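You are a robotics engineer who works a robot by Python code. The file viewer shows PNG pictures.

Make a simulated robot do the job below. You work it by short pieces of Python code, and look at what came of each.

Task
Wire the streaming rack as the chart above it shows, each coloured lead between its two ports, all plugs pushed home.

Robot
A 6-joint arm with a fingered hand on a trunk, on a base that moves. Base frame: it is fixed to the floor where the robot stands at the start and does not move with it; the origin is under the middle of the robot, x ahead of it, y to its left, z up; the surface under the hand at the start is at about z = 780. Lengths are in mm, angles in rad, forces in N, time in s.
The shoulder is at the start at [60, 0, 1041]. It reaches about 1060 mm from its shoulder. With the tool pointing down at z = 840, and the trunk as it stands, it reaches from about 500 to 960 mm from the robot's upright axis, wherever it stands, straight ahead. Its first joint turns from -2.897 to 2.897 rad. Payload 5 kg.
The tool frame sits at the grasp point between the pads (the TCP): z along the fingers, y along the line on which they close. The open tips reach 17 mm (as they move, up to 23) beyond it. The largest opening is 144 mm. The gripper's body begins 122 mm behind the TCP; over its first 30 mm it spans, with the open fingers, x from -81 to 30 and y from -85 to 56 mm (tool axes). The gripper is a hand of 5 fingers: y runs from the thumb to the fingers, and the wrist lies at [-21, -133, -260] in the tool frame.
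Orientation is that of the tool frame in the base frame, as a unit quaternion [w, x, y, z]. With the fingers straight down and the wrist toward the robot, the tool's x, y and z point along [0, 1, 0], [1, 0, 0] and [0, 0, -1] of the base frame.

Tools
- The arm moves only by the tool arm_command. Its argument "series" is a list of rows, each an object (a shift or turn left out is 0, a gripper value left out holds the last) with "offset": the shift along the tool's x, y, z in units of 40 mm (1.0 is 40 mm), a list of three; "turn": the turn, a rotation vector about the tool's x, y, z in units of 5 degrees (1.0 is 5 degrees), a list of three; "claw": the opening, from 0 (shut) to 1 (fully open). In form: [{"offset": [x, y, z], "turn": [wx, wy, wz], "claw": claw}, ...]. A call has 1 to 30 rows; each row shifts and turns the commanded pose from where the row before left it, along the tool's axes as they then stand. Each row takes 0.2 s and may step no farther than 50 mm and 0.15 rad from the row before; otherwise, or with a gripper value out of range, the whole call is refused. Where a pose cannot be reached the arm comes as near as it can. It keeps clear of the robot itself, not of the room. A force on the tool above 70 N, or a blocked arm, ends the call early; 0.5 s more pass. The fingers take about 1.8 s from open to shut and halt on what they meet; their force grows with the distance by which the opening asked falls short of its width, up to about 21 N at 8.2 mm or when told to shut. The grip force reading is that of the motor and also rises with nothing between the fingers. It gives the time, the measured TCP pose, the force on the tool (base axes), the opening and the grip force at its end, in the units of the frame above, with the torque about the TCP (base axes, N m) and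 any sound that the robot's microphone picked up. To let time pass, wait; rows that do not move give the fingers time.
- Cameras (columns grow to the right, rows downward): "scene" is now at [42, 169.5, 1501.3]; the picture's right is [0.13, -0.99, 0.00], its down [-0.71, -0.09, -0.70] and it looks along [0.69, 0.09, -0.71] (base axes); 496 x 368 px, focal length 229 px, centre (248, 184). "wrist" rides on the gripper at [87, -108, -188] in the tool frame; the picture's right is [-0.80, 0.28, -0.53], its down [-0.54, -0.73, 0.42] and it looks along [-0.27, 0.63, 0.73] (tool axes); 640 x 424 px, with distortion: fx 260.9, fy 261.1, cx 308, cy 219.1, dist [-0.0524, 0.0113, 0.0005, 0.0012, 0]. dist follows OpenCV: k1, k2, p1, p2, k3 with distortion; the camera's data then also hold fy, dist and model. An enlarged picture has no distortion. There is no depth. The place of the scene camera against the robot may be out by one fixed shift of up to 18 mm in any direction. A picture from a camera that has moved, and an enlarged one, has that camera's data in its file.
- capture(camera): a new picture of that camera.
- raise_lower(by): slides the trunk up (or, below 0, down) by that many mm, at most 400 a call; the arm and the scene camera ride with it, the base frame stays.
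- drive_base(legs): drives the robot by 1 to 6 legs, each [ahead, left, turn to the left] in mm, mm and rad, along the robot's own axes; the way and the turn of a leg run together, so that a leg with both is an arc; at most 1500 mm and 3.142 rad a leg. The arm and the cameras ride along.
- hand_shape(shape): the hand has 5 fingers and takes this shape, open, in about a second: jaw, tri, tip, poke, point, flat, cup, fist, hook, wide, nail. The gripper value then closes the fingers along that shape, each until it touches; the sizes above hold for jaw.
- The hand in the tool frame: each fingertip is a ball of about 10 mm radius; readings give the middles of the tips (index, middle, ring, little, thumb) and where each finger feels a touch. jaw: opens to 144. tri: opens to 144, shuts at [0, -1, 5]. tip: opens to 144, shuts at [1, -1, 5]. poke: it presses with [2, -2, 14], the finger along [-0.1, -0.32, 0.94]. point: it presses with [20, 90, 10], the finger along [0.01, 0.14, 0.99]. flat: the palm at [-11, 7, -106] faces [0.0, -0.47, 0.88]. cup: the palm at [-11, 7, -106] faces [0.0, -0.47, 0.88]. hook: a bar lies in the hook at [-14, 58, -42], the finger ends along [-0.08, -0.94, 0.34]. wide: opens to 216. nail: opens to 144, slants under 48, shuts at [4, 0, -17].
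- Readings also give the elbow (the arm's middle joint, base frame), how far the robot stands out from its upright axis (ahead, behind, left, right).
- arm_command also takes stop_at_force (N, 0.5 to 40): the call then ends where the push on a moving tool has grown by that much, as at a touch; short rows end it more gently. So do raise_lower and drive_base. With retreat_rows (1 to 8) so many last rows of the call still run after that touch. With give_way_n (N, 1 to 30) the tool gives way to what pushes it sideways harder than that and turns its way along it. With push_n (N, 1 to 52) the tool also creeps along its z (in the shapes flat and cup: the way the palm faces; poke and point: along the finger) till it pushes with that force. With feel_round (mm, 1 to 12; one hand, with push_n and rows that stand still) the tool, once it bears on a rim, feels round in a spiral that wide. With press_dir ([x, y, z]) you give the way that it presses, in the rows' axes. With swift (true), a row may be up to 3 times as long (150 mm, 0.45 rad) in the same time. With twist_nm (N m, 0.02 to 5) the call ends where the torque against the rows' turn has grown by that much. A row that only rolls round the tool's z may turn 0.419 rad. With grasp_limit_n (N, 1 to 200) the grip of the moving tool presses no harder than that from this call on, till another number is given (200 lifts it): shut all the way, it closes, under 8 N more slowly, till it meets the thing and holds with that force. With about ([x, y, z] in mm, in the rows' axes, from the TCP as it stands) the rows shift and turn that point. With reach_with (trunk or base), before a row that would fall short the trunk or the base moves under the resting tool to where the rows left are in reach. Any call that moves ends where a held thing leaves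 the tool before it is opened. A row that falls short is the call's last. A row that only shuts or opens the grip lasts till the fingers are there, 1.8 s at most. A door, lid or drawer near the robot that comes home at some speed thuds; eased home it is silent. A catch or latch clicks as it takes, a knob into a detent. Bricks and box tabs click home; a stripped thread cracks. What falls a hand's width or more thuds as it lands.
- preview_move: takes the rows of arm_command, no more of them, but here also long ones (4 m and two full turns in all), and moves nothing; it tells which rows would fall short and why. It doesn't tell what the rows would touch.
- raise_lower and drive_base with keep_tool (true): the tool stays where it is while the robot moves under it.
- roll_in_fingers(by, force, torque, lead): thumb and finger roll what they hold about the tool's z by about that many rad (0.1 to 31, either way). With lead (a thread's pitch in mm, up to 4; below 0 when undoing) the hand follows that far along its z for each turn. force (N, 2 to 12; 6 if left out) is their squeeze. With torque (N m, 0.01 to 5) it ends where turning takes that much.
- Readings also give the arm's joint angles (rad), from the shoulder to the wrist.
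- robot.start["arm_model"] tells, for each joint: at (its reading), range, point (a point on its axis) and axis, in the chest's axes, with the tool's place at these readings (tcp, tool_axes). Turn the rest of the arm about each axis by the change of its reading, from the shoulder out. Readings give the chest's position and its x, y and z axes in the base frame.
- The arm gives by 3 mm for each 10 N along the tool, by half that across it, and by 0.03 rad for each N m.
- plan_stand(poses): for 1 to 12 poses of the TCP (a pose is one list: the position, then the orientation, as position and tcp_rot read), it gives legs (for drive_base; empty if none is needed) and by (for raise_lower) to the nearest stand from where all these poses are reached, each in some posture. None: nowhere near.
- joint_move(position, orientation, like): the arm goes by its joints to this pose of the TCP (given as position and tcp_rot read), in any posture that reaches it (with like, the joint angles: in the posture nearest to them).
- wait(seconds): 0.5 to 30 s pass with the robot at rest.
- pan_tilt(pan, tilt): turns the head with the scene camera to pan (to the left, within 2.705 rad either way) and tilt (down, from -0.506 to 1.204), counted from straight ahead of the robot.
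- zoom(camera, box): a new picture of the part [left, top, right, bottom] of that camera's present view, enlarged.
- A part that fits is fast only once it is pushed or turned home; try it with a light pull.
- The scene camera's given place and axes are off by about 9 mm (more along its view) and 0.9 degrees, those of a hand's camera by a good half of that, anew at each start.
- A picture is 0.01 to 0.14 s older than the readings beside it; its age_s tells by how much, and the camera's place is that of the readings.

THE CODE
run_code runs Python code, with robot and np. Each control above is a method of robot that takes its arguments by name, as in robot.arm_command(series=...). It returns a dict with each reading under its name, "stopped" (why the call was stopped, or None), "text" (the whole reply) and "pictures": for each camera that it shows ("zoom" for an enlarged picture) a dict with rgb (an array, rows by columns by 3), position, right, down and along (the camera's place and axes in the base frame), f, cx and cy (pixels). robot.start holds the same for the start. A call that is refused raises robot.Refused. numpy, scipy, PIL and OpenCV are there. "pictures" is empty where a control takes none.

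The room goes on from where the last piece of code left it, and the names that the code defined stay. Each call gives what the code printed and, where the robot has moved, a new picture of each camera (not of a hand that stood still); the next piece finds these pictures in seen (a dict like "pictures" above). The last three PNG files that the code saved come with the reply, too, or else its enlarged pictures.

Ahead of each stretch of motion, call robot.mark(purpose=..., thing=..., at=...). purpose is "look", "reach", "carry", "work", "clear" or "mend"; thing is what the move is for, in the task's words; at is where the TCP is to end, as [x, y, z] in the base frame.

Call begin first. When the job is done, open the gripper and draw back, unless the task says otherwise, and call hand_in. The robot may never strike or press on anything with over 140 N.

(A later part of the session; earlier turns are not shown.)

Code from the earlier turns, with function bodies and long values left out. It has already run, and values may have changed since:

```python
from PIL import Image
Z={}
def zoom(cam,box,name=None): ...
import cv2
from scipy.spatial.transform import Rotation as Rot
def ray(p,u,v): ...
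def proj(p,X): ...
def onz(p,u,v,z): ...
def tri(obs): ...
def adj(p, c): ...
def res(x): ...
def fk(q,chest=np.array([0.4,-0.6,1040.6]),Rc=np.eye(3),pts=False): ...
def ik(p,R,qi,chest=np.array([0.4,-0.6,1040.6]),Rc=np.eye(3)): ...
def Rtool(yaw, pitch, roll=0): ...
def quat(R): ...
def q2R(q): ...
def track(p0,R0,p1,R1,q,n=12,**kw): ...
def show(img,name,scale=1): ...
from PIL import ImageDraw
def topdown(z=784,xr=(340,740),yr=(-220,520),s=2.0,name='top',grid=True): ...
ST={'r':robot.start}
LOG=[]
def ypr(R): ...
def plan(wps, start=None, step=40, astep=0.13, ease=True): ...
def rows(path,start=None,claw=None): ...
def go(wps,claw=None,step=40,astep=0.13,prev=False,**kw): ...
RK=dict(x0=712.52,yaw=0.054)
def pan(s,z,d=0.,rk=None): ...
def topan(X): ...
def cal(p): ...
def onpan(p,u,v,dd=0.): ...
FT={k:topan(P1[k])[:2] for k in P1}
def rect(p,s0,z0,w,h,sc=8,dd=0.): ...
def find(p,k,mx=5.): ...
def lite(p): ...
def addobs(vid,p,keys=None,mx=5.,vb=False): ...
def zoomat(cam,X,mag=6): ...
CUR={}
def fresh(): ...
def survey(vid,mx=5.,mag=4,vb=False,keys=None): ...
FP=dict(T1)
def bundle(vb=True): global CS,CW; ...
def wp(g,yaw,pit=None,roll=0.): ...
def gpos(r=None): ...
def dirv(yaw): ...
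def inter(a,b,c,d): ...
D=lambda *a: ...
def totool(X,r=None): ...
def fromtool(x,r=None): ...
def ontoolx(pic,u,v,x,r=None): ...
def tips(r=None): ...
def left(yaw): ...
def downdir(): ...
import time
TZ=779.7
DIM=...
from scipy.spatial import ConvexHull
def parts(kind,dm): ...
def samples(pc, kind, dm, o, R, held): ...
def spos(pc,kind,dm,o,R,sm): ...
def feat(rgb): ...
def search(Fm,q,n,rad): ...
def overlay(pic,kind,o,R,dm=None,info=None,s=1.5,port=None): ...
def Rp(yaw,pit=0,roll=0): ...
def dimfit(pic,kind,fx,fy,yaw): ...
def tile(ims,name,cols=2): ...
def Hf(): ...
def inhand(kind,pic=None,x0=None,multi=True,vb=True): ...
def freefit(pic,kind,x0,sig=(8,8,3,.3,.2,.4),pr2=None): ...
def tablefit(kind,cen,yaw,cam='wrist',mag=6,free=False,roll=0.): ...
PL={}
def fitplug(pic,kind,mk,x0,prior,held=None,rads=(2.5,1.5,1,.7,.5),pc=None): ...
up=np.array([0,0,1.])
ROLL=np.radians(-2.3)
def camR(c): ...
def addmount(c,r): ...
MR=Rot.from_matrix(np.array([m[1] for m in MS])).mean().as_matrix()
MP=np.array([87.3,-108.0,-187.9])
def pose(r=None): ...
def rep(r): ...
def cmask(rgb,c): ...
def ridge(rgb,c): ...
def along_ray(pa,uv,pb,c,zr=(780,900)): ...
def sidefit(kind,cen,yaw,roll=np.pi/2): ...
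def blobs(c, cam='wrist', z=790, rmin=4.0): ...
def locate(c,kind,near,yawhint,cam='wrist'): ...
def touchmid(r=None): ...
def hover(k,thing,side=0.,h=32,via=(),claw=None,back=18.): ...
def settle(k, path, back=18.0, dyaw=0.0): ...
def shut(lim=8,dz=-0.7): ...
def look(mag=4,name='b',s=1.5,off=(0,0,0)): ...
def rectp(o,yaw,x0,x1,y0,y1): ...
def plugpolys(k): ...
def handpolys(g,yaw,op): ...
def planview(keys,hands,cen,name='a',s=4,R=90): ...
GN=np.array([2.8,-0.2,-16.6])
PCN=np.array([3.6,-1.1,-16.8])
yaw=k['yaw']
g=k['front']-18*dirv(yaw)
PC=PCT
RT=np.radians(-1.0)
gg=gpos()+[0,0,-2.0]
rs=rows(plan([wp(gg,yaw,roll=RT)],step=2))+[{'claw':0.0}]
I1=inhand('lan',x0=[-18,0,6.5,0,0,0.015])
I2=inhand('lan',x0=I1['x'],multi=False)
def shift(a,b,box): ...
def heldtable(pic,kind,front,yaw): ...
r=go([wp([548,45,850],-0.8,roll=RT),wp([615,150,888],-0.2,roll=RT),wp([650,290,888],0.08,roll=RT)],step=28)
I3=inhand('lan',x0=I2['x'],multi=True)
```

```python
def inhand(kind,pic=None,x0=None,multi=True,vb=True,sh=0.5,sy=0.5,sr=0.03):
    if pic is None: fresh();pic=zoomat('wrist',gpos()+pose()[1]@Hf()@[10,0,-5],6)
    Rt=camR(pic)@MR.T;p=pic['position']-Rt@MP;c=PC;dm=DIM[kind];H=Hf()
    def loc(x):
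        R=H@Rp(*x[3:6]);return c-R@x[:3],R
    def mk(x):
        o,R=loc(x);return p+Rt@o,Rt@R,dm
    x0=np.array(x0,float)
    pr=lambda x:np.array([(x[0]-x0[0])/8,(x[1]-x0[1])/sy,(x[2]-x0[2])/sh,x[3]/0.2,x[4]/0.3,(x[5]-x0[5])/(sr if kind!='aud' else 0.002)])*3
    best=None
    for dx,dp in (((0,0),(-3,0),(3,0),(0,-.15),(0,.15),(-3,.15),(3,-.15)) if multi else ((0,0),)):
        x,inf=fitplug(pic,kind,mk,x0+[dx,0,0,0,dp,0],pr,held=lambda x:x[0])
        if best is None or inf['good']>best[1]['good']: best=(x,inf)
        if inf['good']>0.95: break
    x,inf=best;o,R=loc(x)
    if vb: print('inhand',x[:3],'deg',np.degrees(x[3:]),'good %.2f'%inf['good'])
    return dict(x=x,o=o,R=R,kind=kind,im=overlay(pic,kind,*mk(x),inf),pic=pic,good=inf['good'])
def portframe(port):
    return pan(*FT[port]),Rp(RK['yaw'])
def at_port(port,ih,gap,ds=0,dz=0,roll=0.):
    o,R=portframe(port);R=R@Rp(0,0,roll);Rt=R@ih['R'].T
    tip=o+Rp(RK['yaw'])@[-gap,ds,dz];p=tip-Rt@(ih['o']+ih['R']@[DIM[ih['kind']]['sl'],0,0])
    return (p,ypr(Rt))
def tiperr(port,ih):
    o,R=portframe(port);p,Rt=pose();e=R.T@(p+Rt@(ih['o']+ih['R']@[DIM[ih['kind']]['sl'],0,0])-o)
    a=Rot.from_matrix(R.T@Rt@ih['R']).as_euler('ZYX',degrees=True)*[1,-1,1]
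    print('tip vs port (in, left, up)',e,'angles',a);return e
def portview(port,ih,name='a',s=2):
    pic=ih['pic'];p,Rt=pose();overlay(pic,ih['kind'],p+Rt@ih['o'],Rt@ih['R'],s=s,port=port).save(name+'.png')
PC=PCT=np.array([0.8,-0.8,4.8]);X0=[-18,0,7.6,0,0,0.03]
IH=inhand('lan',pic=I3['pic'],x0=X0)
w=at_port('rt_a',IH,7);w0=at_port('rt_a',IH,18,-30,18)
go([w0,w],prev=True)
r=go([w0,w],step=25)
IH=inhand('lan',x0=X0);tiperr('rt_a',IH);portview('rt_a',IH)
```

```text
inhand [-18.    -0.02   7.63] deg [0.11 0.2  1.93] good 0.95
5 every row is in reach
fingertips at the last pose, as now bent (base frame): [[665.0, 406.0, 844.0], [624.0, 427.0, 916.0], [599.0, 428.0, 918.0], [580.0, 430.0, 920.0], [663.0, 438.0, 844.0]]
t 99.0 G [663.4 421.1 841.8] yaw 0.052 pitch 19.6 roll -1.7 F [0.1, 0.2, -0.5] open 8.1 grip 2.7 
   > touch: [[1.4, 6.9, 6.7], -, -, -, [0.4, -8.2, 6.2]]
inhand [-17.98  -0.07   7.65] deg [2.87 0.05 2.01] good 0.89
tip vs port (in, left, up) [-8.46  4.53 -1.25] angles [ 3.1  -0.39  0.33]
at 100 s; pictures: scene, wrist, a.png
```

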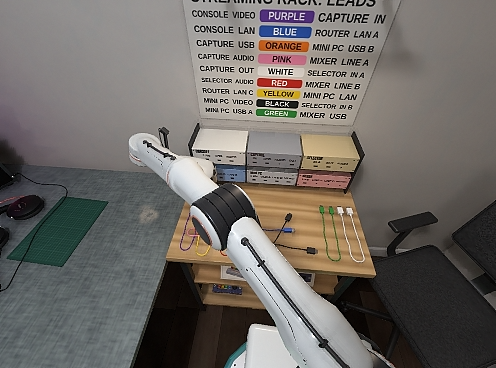

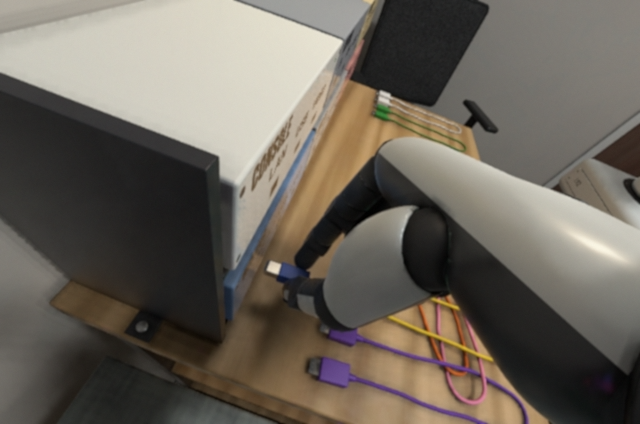

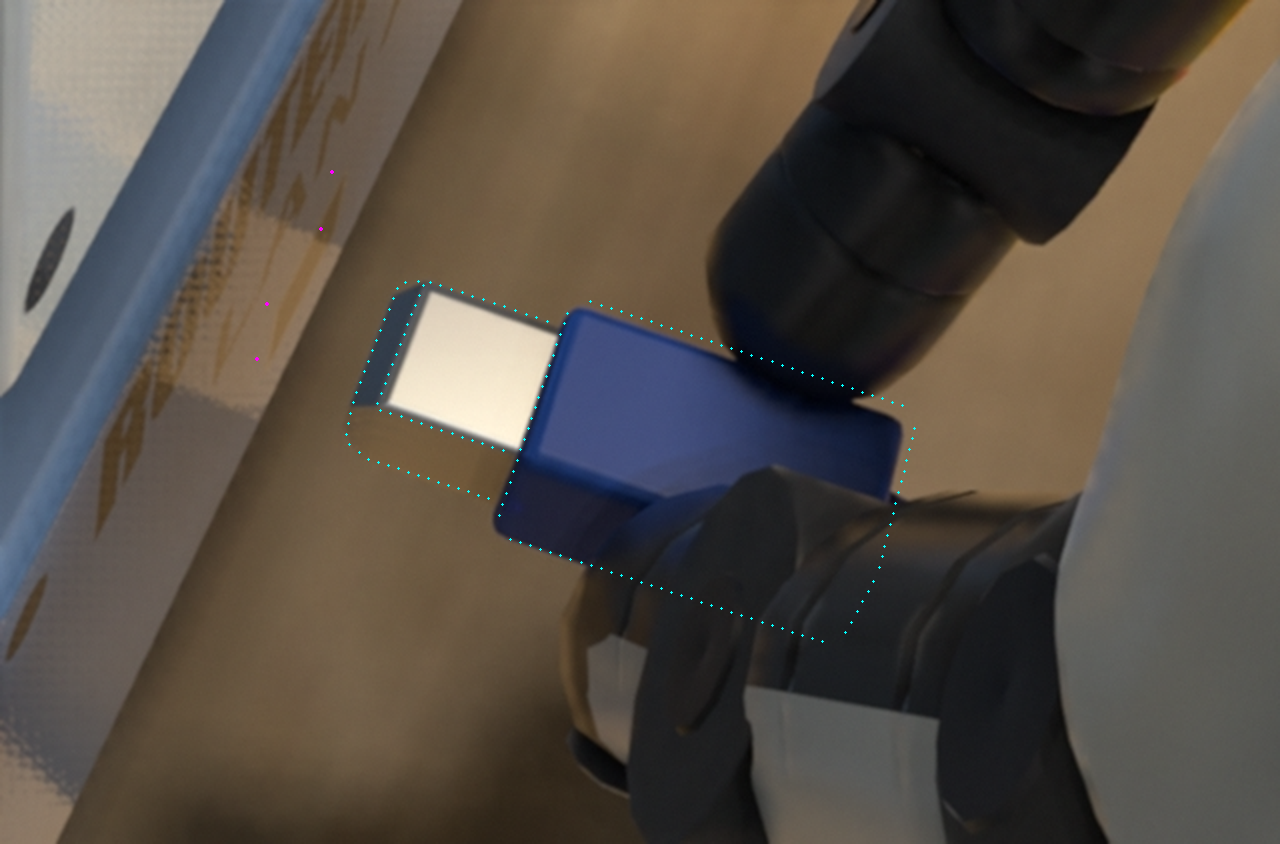

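```python
def samples(pc,kind,dm,o,R,held):
    B,S=parts(kind,dm);ub,us=proj(pc,o+B@R.T),proj(pc,o+S@R.T);out=[]
    sc=pc['f']/((o-pc['position'])@pc['along']);hb,hs=ConvexHull(ub).vertices,ConvexHull(us).vertices
    cam=R.T@(pc['position']-o)
    ins=lambda u,h,q:cv2.pointPolygonTest(u[h].astype(np.float32),(float(q[0]),float(q[1])),True)
    for pt,V,u,h in((0,B,ub,hb),(1,S,us,hs)):
        ed=[(h[a],h[(a+1)%len(h)],0) for a in range(len(h))]
        if pt==1 and kind!='aud':
            for e in((0,4),(2,6),(4,6)):
                if not any({e[0],e[1]}=={a,b} for a,b,_ in ed): ed.append((e[0],e[1],1))
        for i,j,ty in ed:
            ln=np.linalg.norm(u[i]-u[j])/sc;n=max(int(ln/0.6),1)
            if ln<0.3: continue
            for t in (np.arange(n)+.5)/n:
                q=u[i]*(1-t)+u[j]*t;X=V[i]*(1-t)+V[j]*t
                if pt==0:
                    if cam[0]>0 and ins(us,hs,q)>-1.5*sc: continue
                    if X[0]<-dm['L']+1.5 and abs(X[1])<5.5 and abs(V[i][0]-V[j][0])<1 and (cam[0]<-dm['L'] or X[2]<2 or kind=='aud'): continue
                    if held is not None:
                        if X[1]>0 and X[0]<held+11: continue
                        if X[1]<=0 and held-7<X[0]<held+7 : continue
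                        if X[0]<held and (X[1]>-2 or X[2]<0): continue
                else:
                    if X[0]<0.8 or (cam[0]<=0 and ins(ub,hb,q)>-(dm['r']+0.8)*sc): continue
                out.append((pt,i,j,t,ty))
    return out
ims=[]
for pic in (Z['t1'],I2['pic'],I3['pic'],IH['pic']):
    i=inhand('lan',pic=pic,x0=X0,sh=6,sy=3,sr=0.3);ims.append(i['im'].crop((200,120,800,480)))
    i=inhand('lan',pic=pic,x0=X0,sh=6,sy=.2,sr=0.3)
tile(ims,'a')
```

```text
inhand [-17.9    0.32   9.68] deg [-0.21  0.32 -1.16] good 0.93
inhand [-17.89   0.     9.11] deg [-0.41  0.06 -1.26] good 0.93
inhand [-17.73   0.68   9.58] deg [0.72 0.57 0.95] good 0.96
inhand [-17.73   0.01   8.45] deg [0.28 0.01 0.69] good 0.96
inhand [-18.12   1.47  10.29] deg [-0.61  1.12  5.4 ] good 0.97
inhand [-17.91   0.01   8.03] deg [-0.85  1.1   5.76] good 0.87
inhand [-18.64   1.24  10.15] deg [-0.22 -3.02  7.74] good 0.89
inhand [-17.99   0.01   8.24] deg [1.41 0.42 9.41] good 0.86
at 100 s; pictures: a.png
```

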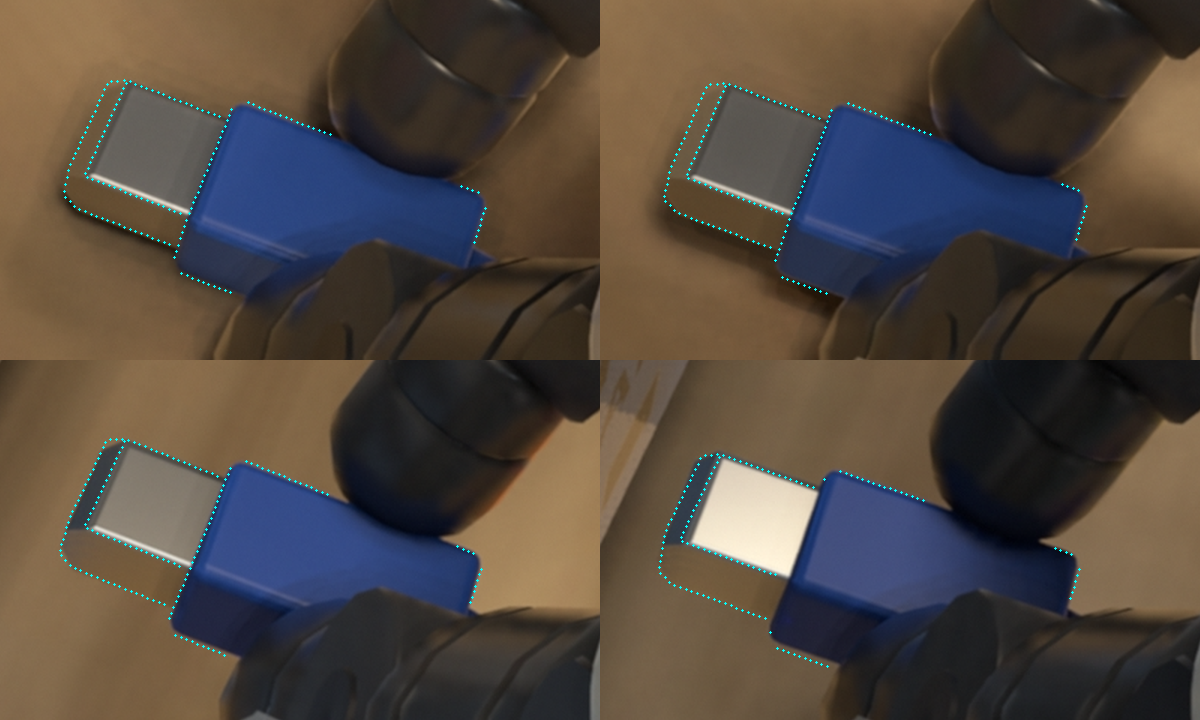

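```python
IH=inhand('lan',x0=[-18,0,8.2,0,0,0.16],sh=2,sy=.2,sr=0.1,multi=False);tiperr('rt_a',IH)
path=plan([at_port('rt_a',IH,4)],step=4,astep=0.08)
path+=[path[-1]]+plan([at_port('rt_a',IH,-7)],start=path[-1],step=2.5,ease=False)
r=rep(robot.arm_command(series=rows(path),stop_at_force=2.5))
tiperr('rt_a',IH);look(6,s=2,off=(10,0,-5))
```

```text
inhand [-17.86   0.01   8.18] deg [1.85 1.33 9.88] good 0.76
tip vs port (in, left, up) [-8.38  5.06 -1.  ] angles [2.13 0.93 8.2 ]
t 101.7 G [668.9 420.3 845.8] yaw 0.021 pitch 19.2 roll -8.9 F [0.1, 0.8, 0.2] open 0.0 grip 4.1 STOP
   > stopped in row 6: the held thing left the tool; the commanded pose is now the measured one
tip vs port (in, left, up) [-3.07  2.16  2.55] angles [0.39 0.27 0.97]
at 102 s; pictures: scene, wrist, b.png
```

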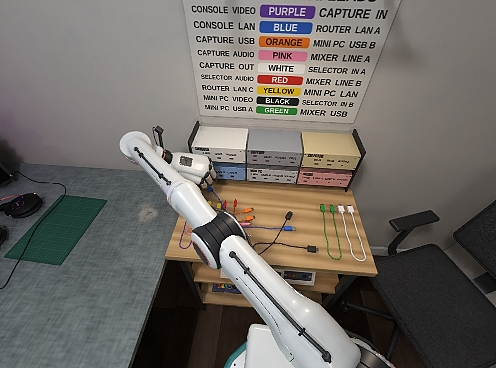

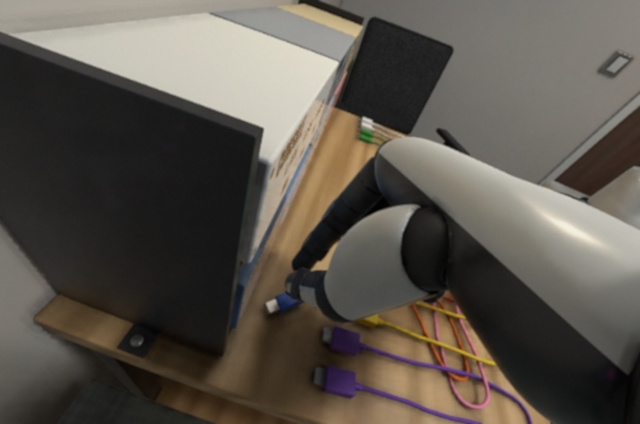

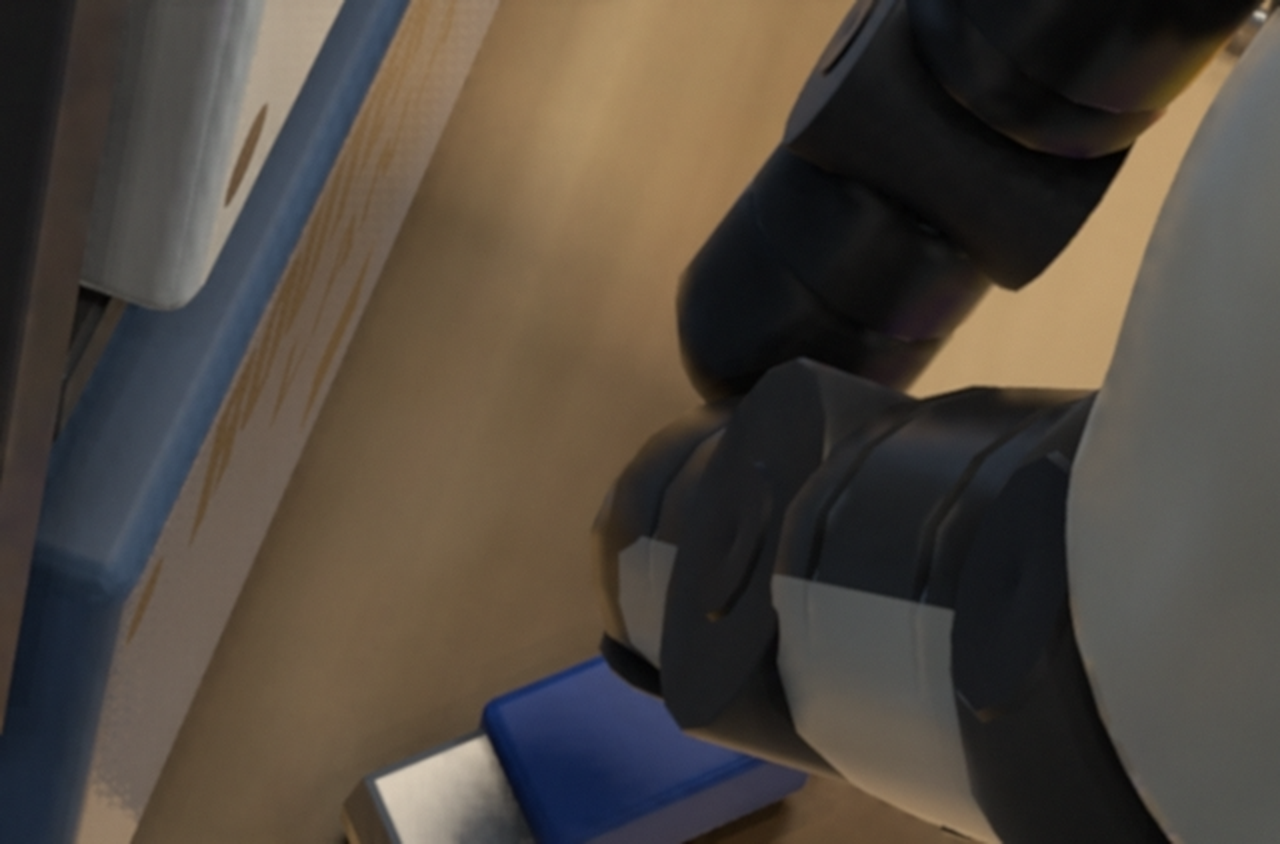

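```python
fresh();print(gpos(),blobs('blue',z=789))
p=zoom('wrist',[240,250,400,400]);Z['w11']=p;show(p['rgb'],'b',1.6)
p=zoom('scene',[175,160,330,275]);show(p['rgb'],'c',2.2)
p=zoomat('wrist',onz(cal(CUR['wrist']),283,302,788),6);Z['w11b']=p;show(p['rgb'],'a',1.5)
```

```text
[668.88 420.34 845.84] [(array([670.2, 419.7]), -0.29, 212)]
at 102 s; pictures: b.png, c.png, a.png
```

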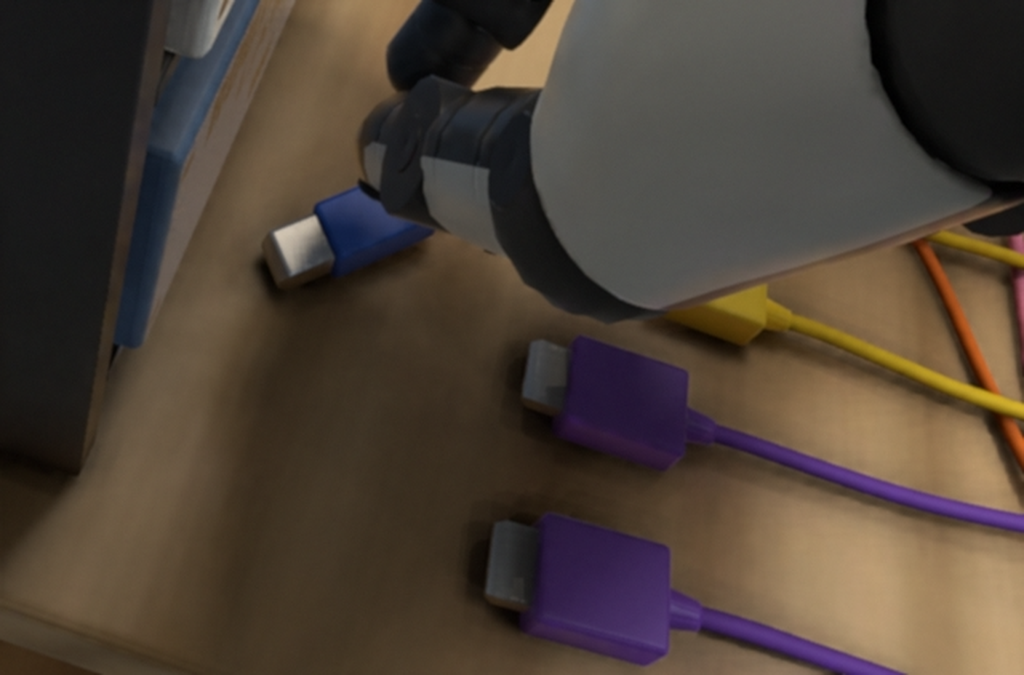

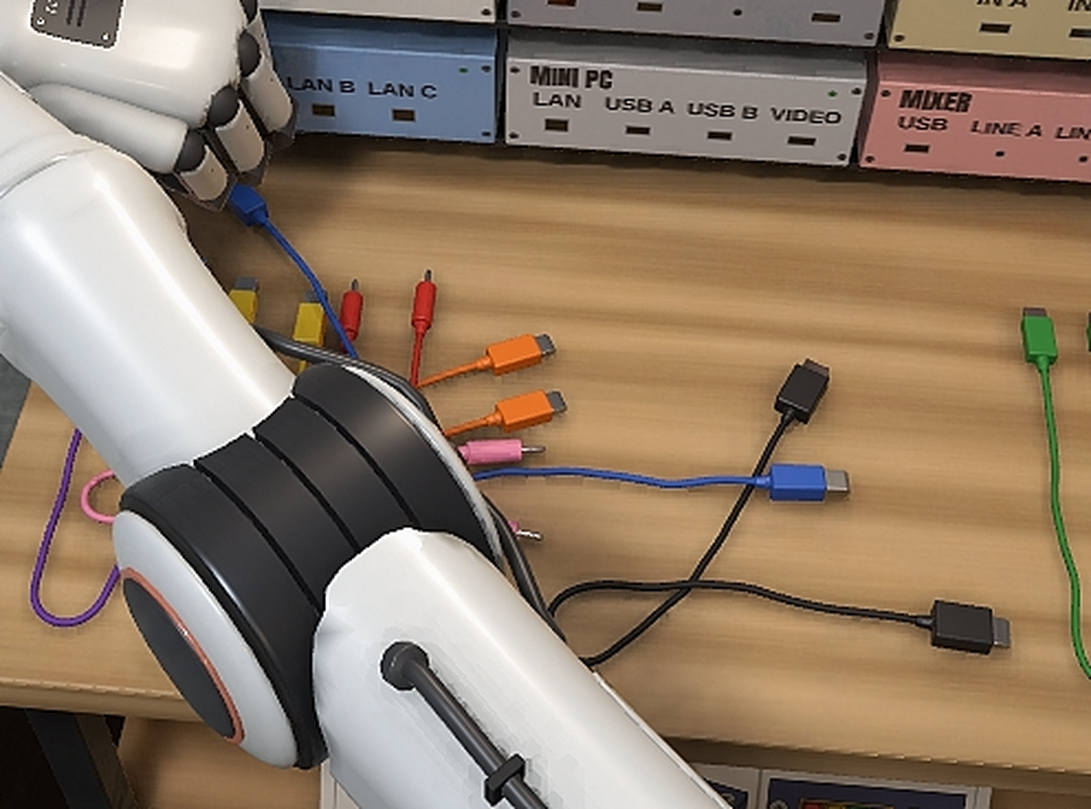

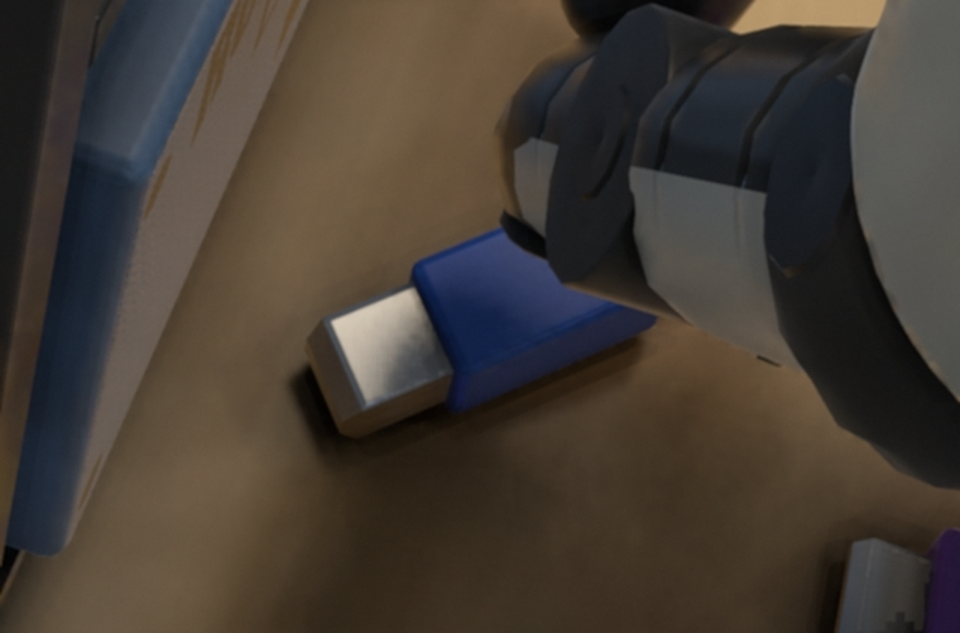

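```python
a=onz(cal(Z['w11b']),435/1.5,315/1.5,793);b=onz(cal(Z['w11b']),415/1.5,265/1.5,793);c=onz(cal(Z['w11b']),460/1.5,370/1.5,793);print(a,np.arctan2(*(c-b)[1::-1])-np.pi/2)
PL['b1']=tablefit('lan',a-14*dirv(0.82),0.82,free=True)
PL['pu1']=locate('purple','hdmi',[605,478],0.1);PL['pu2']=locate('purple','hdmi',[605,438],0.05)
tile([PL[k]['im'] for k in('b1','pu1','pu2')],'a')
print(bundle.__name__,FP['y1'],FP['y2'])
# tracking of commanded vs measured
def settle_cam(n=6):
    last=None
    for i in range(n):
        CUR['wrist']=robot.capture(camera='wrist')['pictures']['wrist'];p=np.array(CUR['wrist']['position'])
        if last is not None and np.linalg.norm(p-last)<0.05: break
        last=p;time.sleep(0.15)
    return i
print(settle_cam(),gpos())
```

```text
[677.28 425.39 793.  ] 0.7535463140983687
lan front [676.63 424.31 785.1 ] yaw 0.808 pitch -1.9 roll -1.9 good 0.86
hdmi front [612.47 473.54 785.8 ] yaw 0.108 pitch 0.5 roll 0.2 good 0.94
hdmi front [613.37 434.15 785.7 ] yaw 0.074 pitch 1.1 roll 0.0 good 0.90
bundle [584.28 398.93 791.05] [581.39 357.39 791.21]
1 [668.88 420.34 845.84]
at 102 s; pictures: a.png
```

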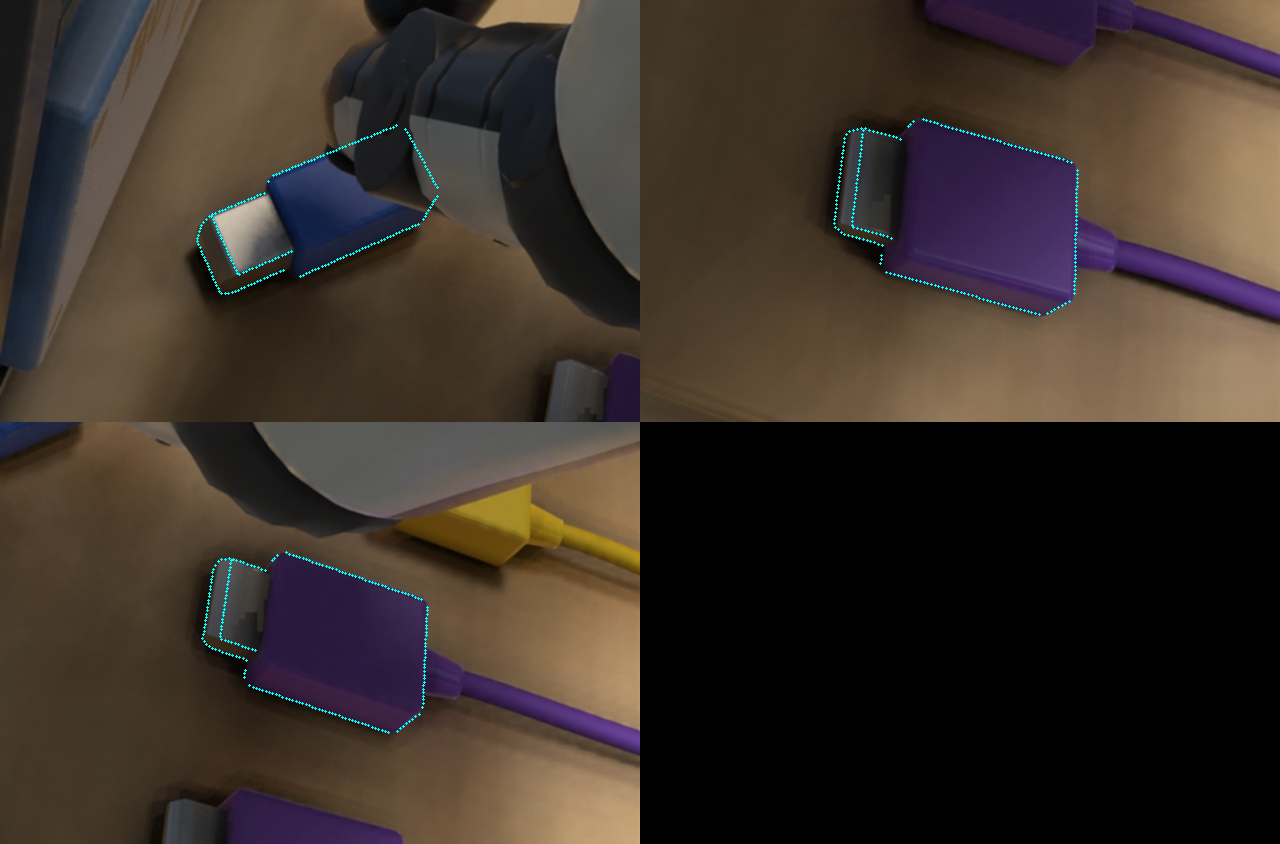

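```python
def rep(r):
    ST['r']=r;LOG.append(r);n=settle_cam()
    p,R=pose();a=ypr(R)
    print('t',r['time'],'G',np.round(gpos(),1),'yaw %.3f pitch %.1f roll %.1f'%(a[0],np.degrees(a[1]),np.degrees(a[2])),'F',r['contact_force'],'open',r['opening'],'grip',r['grasp_force'],'STOP' if r['stopped'] else '','(%d)'%n,'err',np.round(p-ST['cmd'][0],1) if ST.get('cmd') is not None else '')
    known=('time','position','tcp_rot','contact_force','torque','opening','grasp_force','shape','fingertips','joint angles','elbow','trunk travel','robot x','stands out','chest','head pan','joints allow')
    for l in r['text'].split('\n'):
        if l.strip() and not l.startswith(known): print('   >',l[:300].replace('; the commanded pose now lies on the row\'s line, as far along as the tool got',''))
    return r
def cmdpose(): return ST['cmd'] if ST.get('cmd') is not None else pose()
def send(rs,**kw):
    p,R=cmdpose()
    for row in rs:
        p=p+R@np.array(row.get('offset',[0,0,0]))*40;R=R@Rot.from_rotvec(np.array(row.get('turn',[0,0,0]))*np.radians(5)).as_matrix()
    r=robot.arm_command(series=rs,**kw)
    ST['cmd']=None if (r['stopped'] or 'push_n' in kw or 'give_way_n' in kw or 'short' in r['text']) else (p,R)
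    return rep(r)
def go(wps,claw=None,step=40,astep=0.13,prev=False,**kw):
    st=cmdpose();rs=rows(plan(wps,start=st,step=step,astep=astep),start=st,claw=claw)
    if prev: print(len(rs),robot.preview_move(series=rs[:30])['text'].split('\n')[0]);return
    for i in range(0,len(rs),30):
        r=send(rs[i:i+30],**kw)
        if r['stopped']: break
    return r
def shut(lim=8,dz=-0.7):
    p,R=pose();r=send([{'offset':[float(a) for a in R.T@np.array([0,0,dz])/40],'claw':0.0}],grasp_limit_n=lim);print(r['fingertips']);return r
ST['cmd']=None
robot.mark(purpose='mend',thing='blue plug',at=[664,352,775])
r=rep(robot.hand_shape(shape='nail'));G=GN;PC=PCN
r=go([wp([655,412,850],0.1,roll=-0.08),wp([656,408,830],0.2,roll=ROLL)],step=6,claw=27)
r=go([wp([661,406,812],0.42,roll=ROLL)],step=10)
r=go([wp([661,406,795],0.44,roll=ROLL)],step=5,stop_at_force=2)
look(3)
```

```text
t 102.6 G [668.6 420.2 845.5] yaw 0.021 pitch 19.2 roll -8.9 F [-0.1, -0.3, 0.1] open 133.4 grip 0.1  (1) err 
t 104.9 G [655.7 407.8 828.8] yaw 0.197 pitch 20.0 roll -2.2 F [0.5, 0.0, 0.0] open 32.5 grip 0.1  (1) err [-0.3 -0.2 -1.2]
t 105.9 G [659.9 405.2 811. ] yaw 0.425 pitch 20.1 roll -2.1 F [0.2, 0.0, 0.1] open 28.2 grip 0.0  (1) err [-1.1 -0.7 -1. ]
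t 107.3 G [659.8 404.2 794.8] yaw 0.439 pitch 20.0 roll -2.2 F [-0.4, -0.1, -0.3] open 28.2 grip 0.1  (1) err [-1.2 -1.7 -0.2]
at 107 s; pictures: scene, wrist, b.png
```

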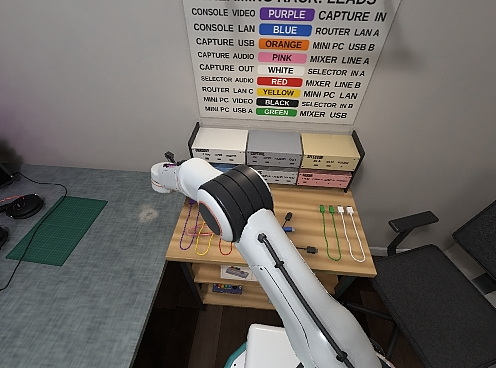

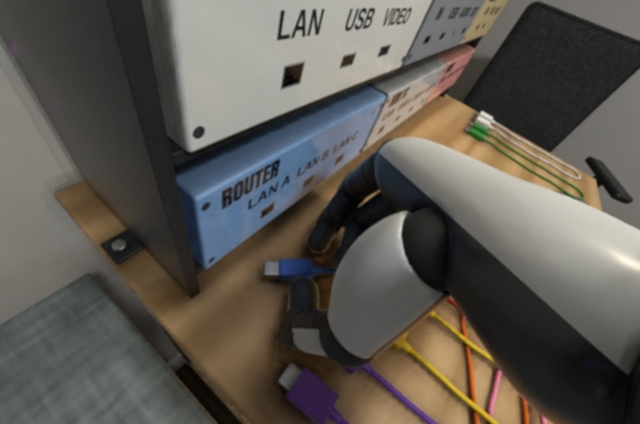

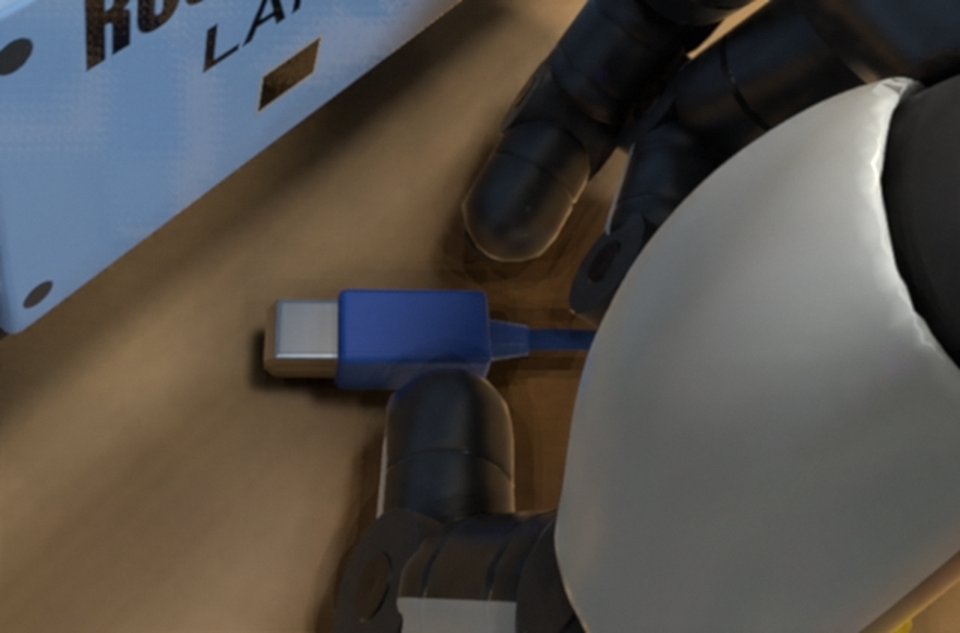

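```python
print(survey('w12',mag=3))
r=go([wp([661,390,794.5],0.5,roll=ROLL),wp([662,369,794.5],0.57,roll=ROLL)],step=7)
r=go([wp([662,369,785],0.57,roll=ROLL)],step=3,stop_at_force=2)
k=tablefit('lan',gpos()+left(0.57)*6+dirv(0.57)*4,0.65);k['im'].save('a.png')
print('plug rel hand',Rp(0.57).T@(k['front']-gpos()));look(3)
```

```text
['con_lan', 'con_usb', 'con_vid', 'cap_in', 'cap_usb', 'cap_aud', 'cap_out', 'pc_a', 'pc_b', 'pc_vid', 'mx_usb', 'sM2', 'sM3', 'sM4', 'sR2', 'sR4', 'rt_a', 'rt_b', 'rt_c', 'sL4', 'sL6', 'pc_lan', 'sM6', 'sL2']
t 109.1 G [661.9 368.6 793.7] yaw 0.572 pitch 20.2 roll -1.9 F [0.1, -0.9, 0.7] open 28.2 grip 0.1  (1) err [-0.1 -0.3 -0.8]
t 110.5 G [663.3 368.1 792.2] yaw 0.573 pitch 20.1 roll -1.9 F [0.3, -0.1, 1.8] open 28.1 grip 0.0 STOP (1) err 
   > touch: [-, -, -, -, [-3.9, -28.0, -7.9]]
   > stopped in row 3: the force on the tool changed by as much as was asked
lan front [676.75 376.82 786.41] yaw 0.649 pitch -0.1 roll -0.0 good 0.32
plug rel hand [16.05  0.04 -5.74]
at 110 s; pictures: scene, wrist, a.png, b.png
```

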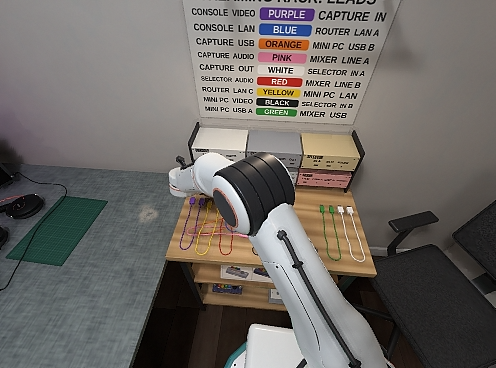

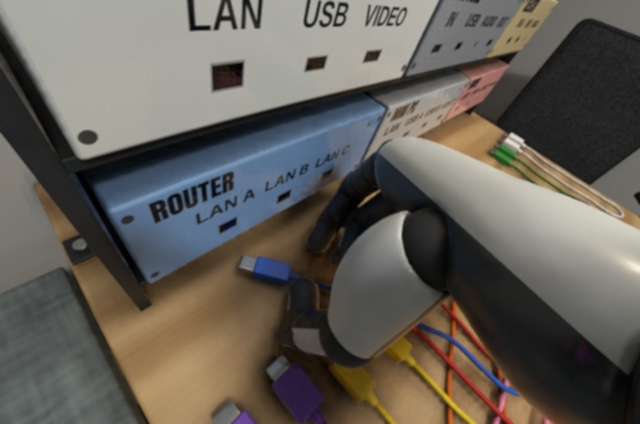

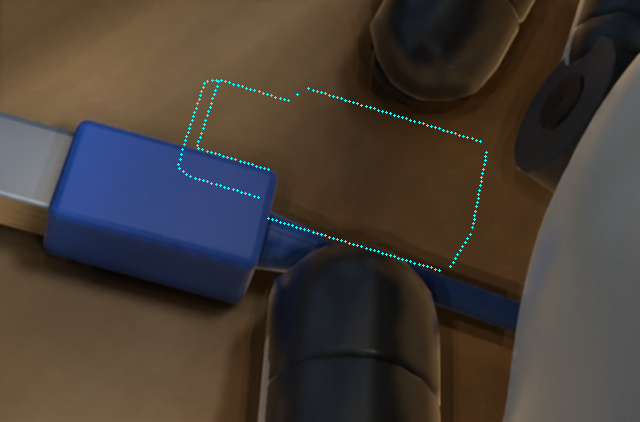

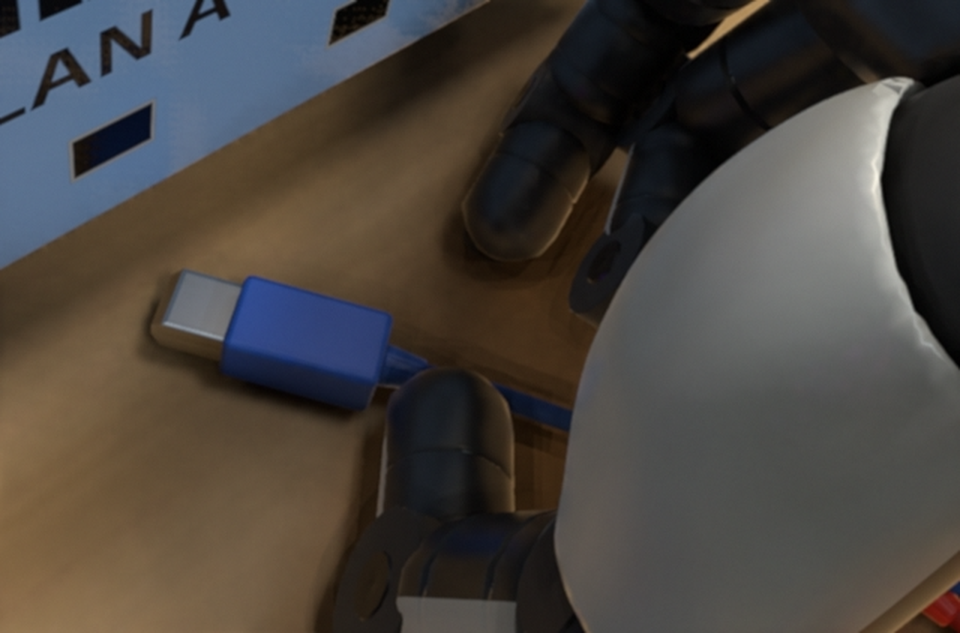

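```python
PL['b1']=locate('blue','lan',[678,393],0.65);print(PL['b1']['front'])
p=zoom('wrist',[290,120,420,270]);Z['fing']=p
im=Image.fromarray(p['rgb']).resize((1280,844),Image.LANCZOS);d=ImageDraw.Draw(im)
for x in (14,):
    for y in range(10,80,10):
        X=fromtool([[x,y,z] for z in range(-110,0,10)]);q=(proj(cal(p),X)+.5)*2;d.line(q.ravel().tolist(),fill=(0,255,255));d.text(tuple(q[-1]),'y%d'%y,fill=(0,255,255))
    for z in range(-110,0,20):
        X=fromtool([[x,y,z] for y in range(10,80,10)]);q=(proj(cal(p),X)+.5)*2;d.line(q.ravel().tolist(),fill=(255,255,0));d.text(tuple(q[0]),'z%d'%z,fill=(255,255,0))
im.save('a.png')
```

```text
lan front [689.59 405.05 786.15] yaw 0.686 pitch 0.8 roll -0.2 good 0.98
[689.59 405.05 786.15]
at 110 s; pictures: a.png
```

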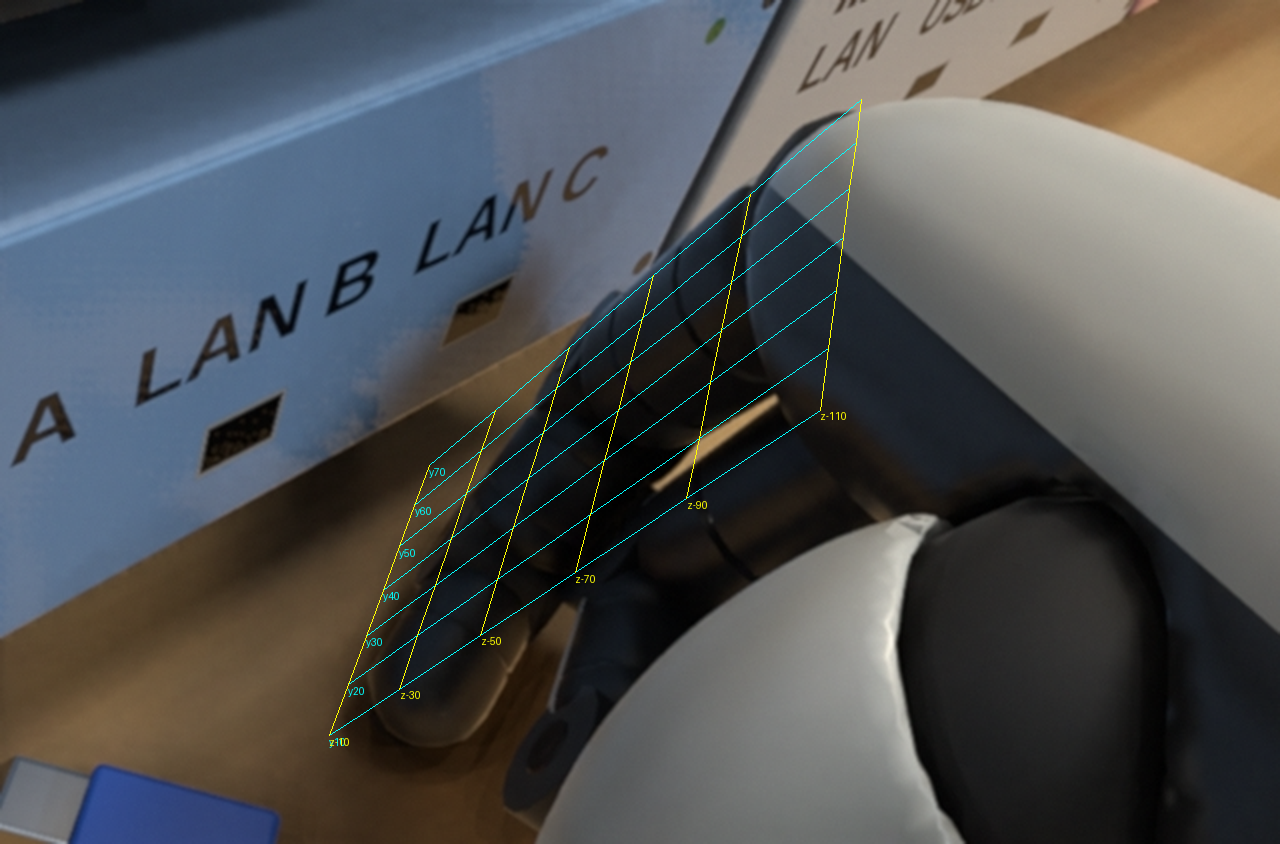

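```python
k=PL['b1'];yw=k['yaw'];c=k['front']-33.5*dirv(yw);c[2]=TZ
r=go([wp(c+up*14-left(yw)*3,0.56,roll=ROLL),wp(c+up*12.3,0.56,roll=ROLL)],step=6,claw=22)
r=shut(4,-0.3)
r=go([wp(c+up*12.5-dirv(yw)*17-left(yw)*3,0.64,roll=ROLL)],step=6)
r=send([{'claw':24/144}])
PL['b1']=locate('blue','lan',c+dirv(yw)*2,0.65);PL['b1']['im'].save('a.png');look(3)
```

```text
t 111.8 G [660.8 383.7 791.7] yaw 0.562 pitch 19.9 roll -2.3 F [-0.3, -1.0, 0.0] open 21.5 grip 0.1  (1) err [-2.9 -0.2 -0.3]
   > touch: [-, -, -, -, [-3.9, -26.2, -6.3]]
t 113.5 G [660.9 384.1 792. ] yaw 0.565 pitch 19.7 roll -2.3 F [-0.2, 0.3, -0.2] open 3.6 grip 3.3  (1) err [-2.8  0.2  0.3]
   > touch: [[5.8, 1.1, -13.4], -, -, -, -]
[[4.4, 9.3, -17.1], [-11.8, -5.7, -73.1], [-34.9, -10.2, -82.4], [-51.0, -11.6, -91.8], [2.9, -14.6, -19.2]]
t 114.9 G [651.  370.4 791.7] yaw 0.637 pitch 20.1 roll -2.5 F [0.0, -0.3, -0.2] open 1.2 grip 3.1  (1) err [-1.3 -0.4 -0.5]
   > touch: [[3.9, 0.3, -12.4], -, -, -, [4.8, -4.6, -11.1]]
t 116.3 G [650.9 370.5 791.9] yaw 0.637 pitch 20.0 roll -2.5 F [0.8, 0.7, 0.4] open 24.0 grip 0.0  (1) err [-1.4 -0.3 -0.3]
   > mean force: [0.13, -0.17, 0.07]
   > touch: [-, -, -, -, [-4.3, -27.4, -6.6]]
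lan front [682.07 395.46 786.01] yaw 0.592 pitch 0.4 roll -0.2 good 0.97
at 116 s; pictures: scene, wrist, a.png, b.png
```

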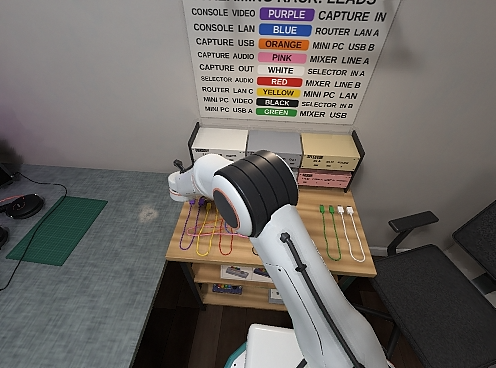

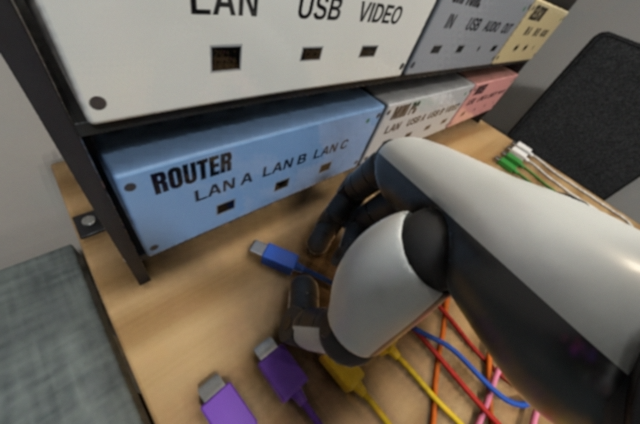

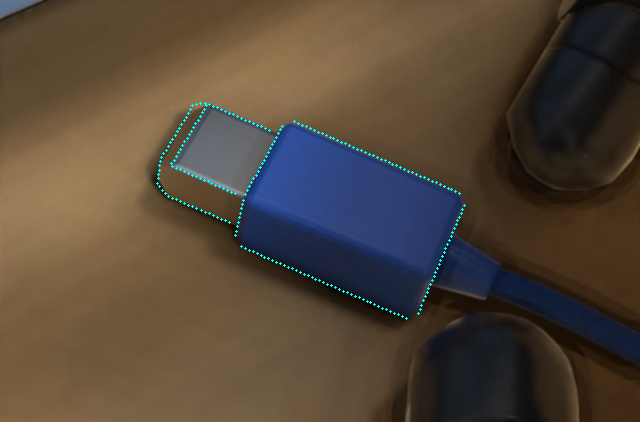

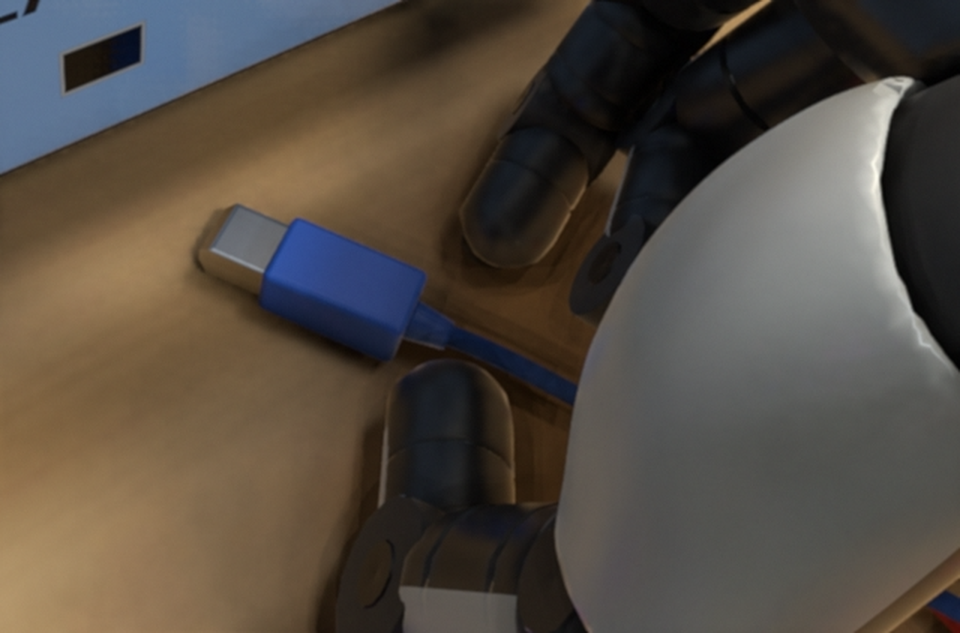

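```python
ROLL=np.radians(-1.0)
k=PL['b1'];yw=k['yaw'];c=k['front']-19*dirv(yw)+[0.8,0,0];c[2]=TZ
r=go([wp(c+up*13.5-dirv(yw)*10,0.58,roll=ROLL),wp(c+up*13,0.57,roll=ROLL)],step=6,stop_at_force=2)
if not r['stopped']:
    r=go([wp(c+up*6,0.57,roll=ROLL)],step=2,stop_at_force=2)
    r=shut(8)
    Z['t2']=zoomat('wrist',gpos()+dirv(yw)*10-up*5,6);show(Z['t2']['rgb'],'a',1.5);heldtable(Z['t2'],'lan',k['front'],yw)
```

```text
t 117.7 G [665.1 386.  792.9] yaw 0.572 pitch 20.0 roll -1.1 F [-0.5, 0.4, 0.8] open 24.3 grip 0.0  (1) err [-2.   1.1  0.2]
t 118.7 G [664.6 387.  791.6] yaw 0.573 pitch 20.1 roll -1.1 F [-0.5, -0.8, 0.9] open 24.3 grip 0.1 STOP (1) err 
   > touch: [-, -, -, -, [-2.1, -18.1, -7.2]]
   > stopped in row 3: the force on the tool changed by as much as was asked
t 119.4 G [664.5 386.9 791.4] yaw 0.573 pitch 20.1 roll -1.1 F [0.6, 0.1, 1.6] open 12.3 grip 2.1  (2) err [-0.1 -0.1  0.5]
   > touch: [[1.5, 7.5, -12.3], -, -, -, [0.8, -11.8, -13.5]]
[[3.6, 14.8, -15.1], [-11.8, -5.9, -67.0], [-36.0, -10.4, -78.9], [-53.2, -10.9, -87.8], [3.2, -18.9, -17.8]]
on table, good 0.98 axis at pinch (tool) [  2.29  -1.54 -11.45] pinch in plug [-18.61  -0.37   5.48]
at 120 s; pictures: scene, wrist, a.png
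```

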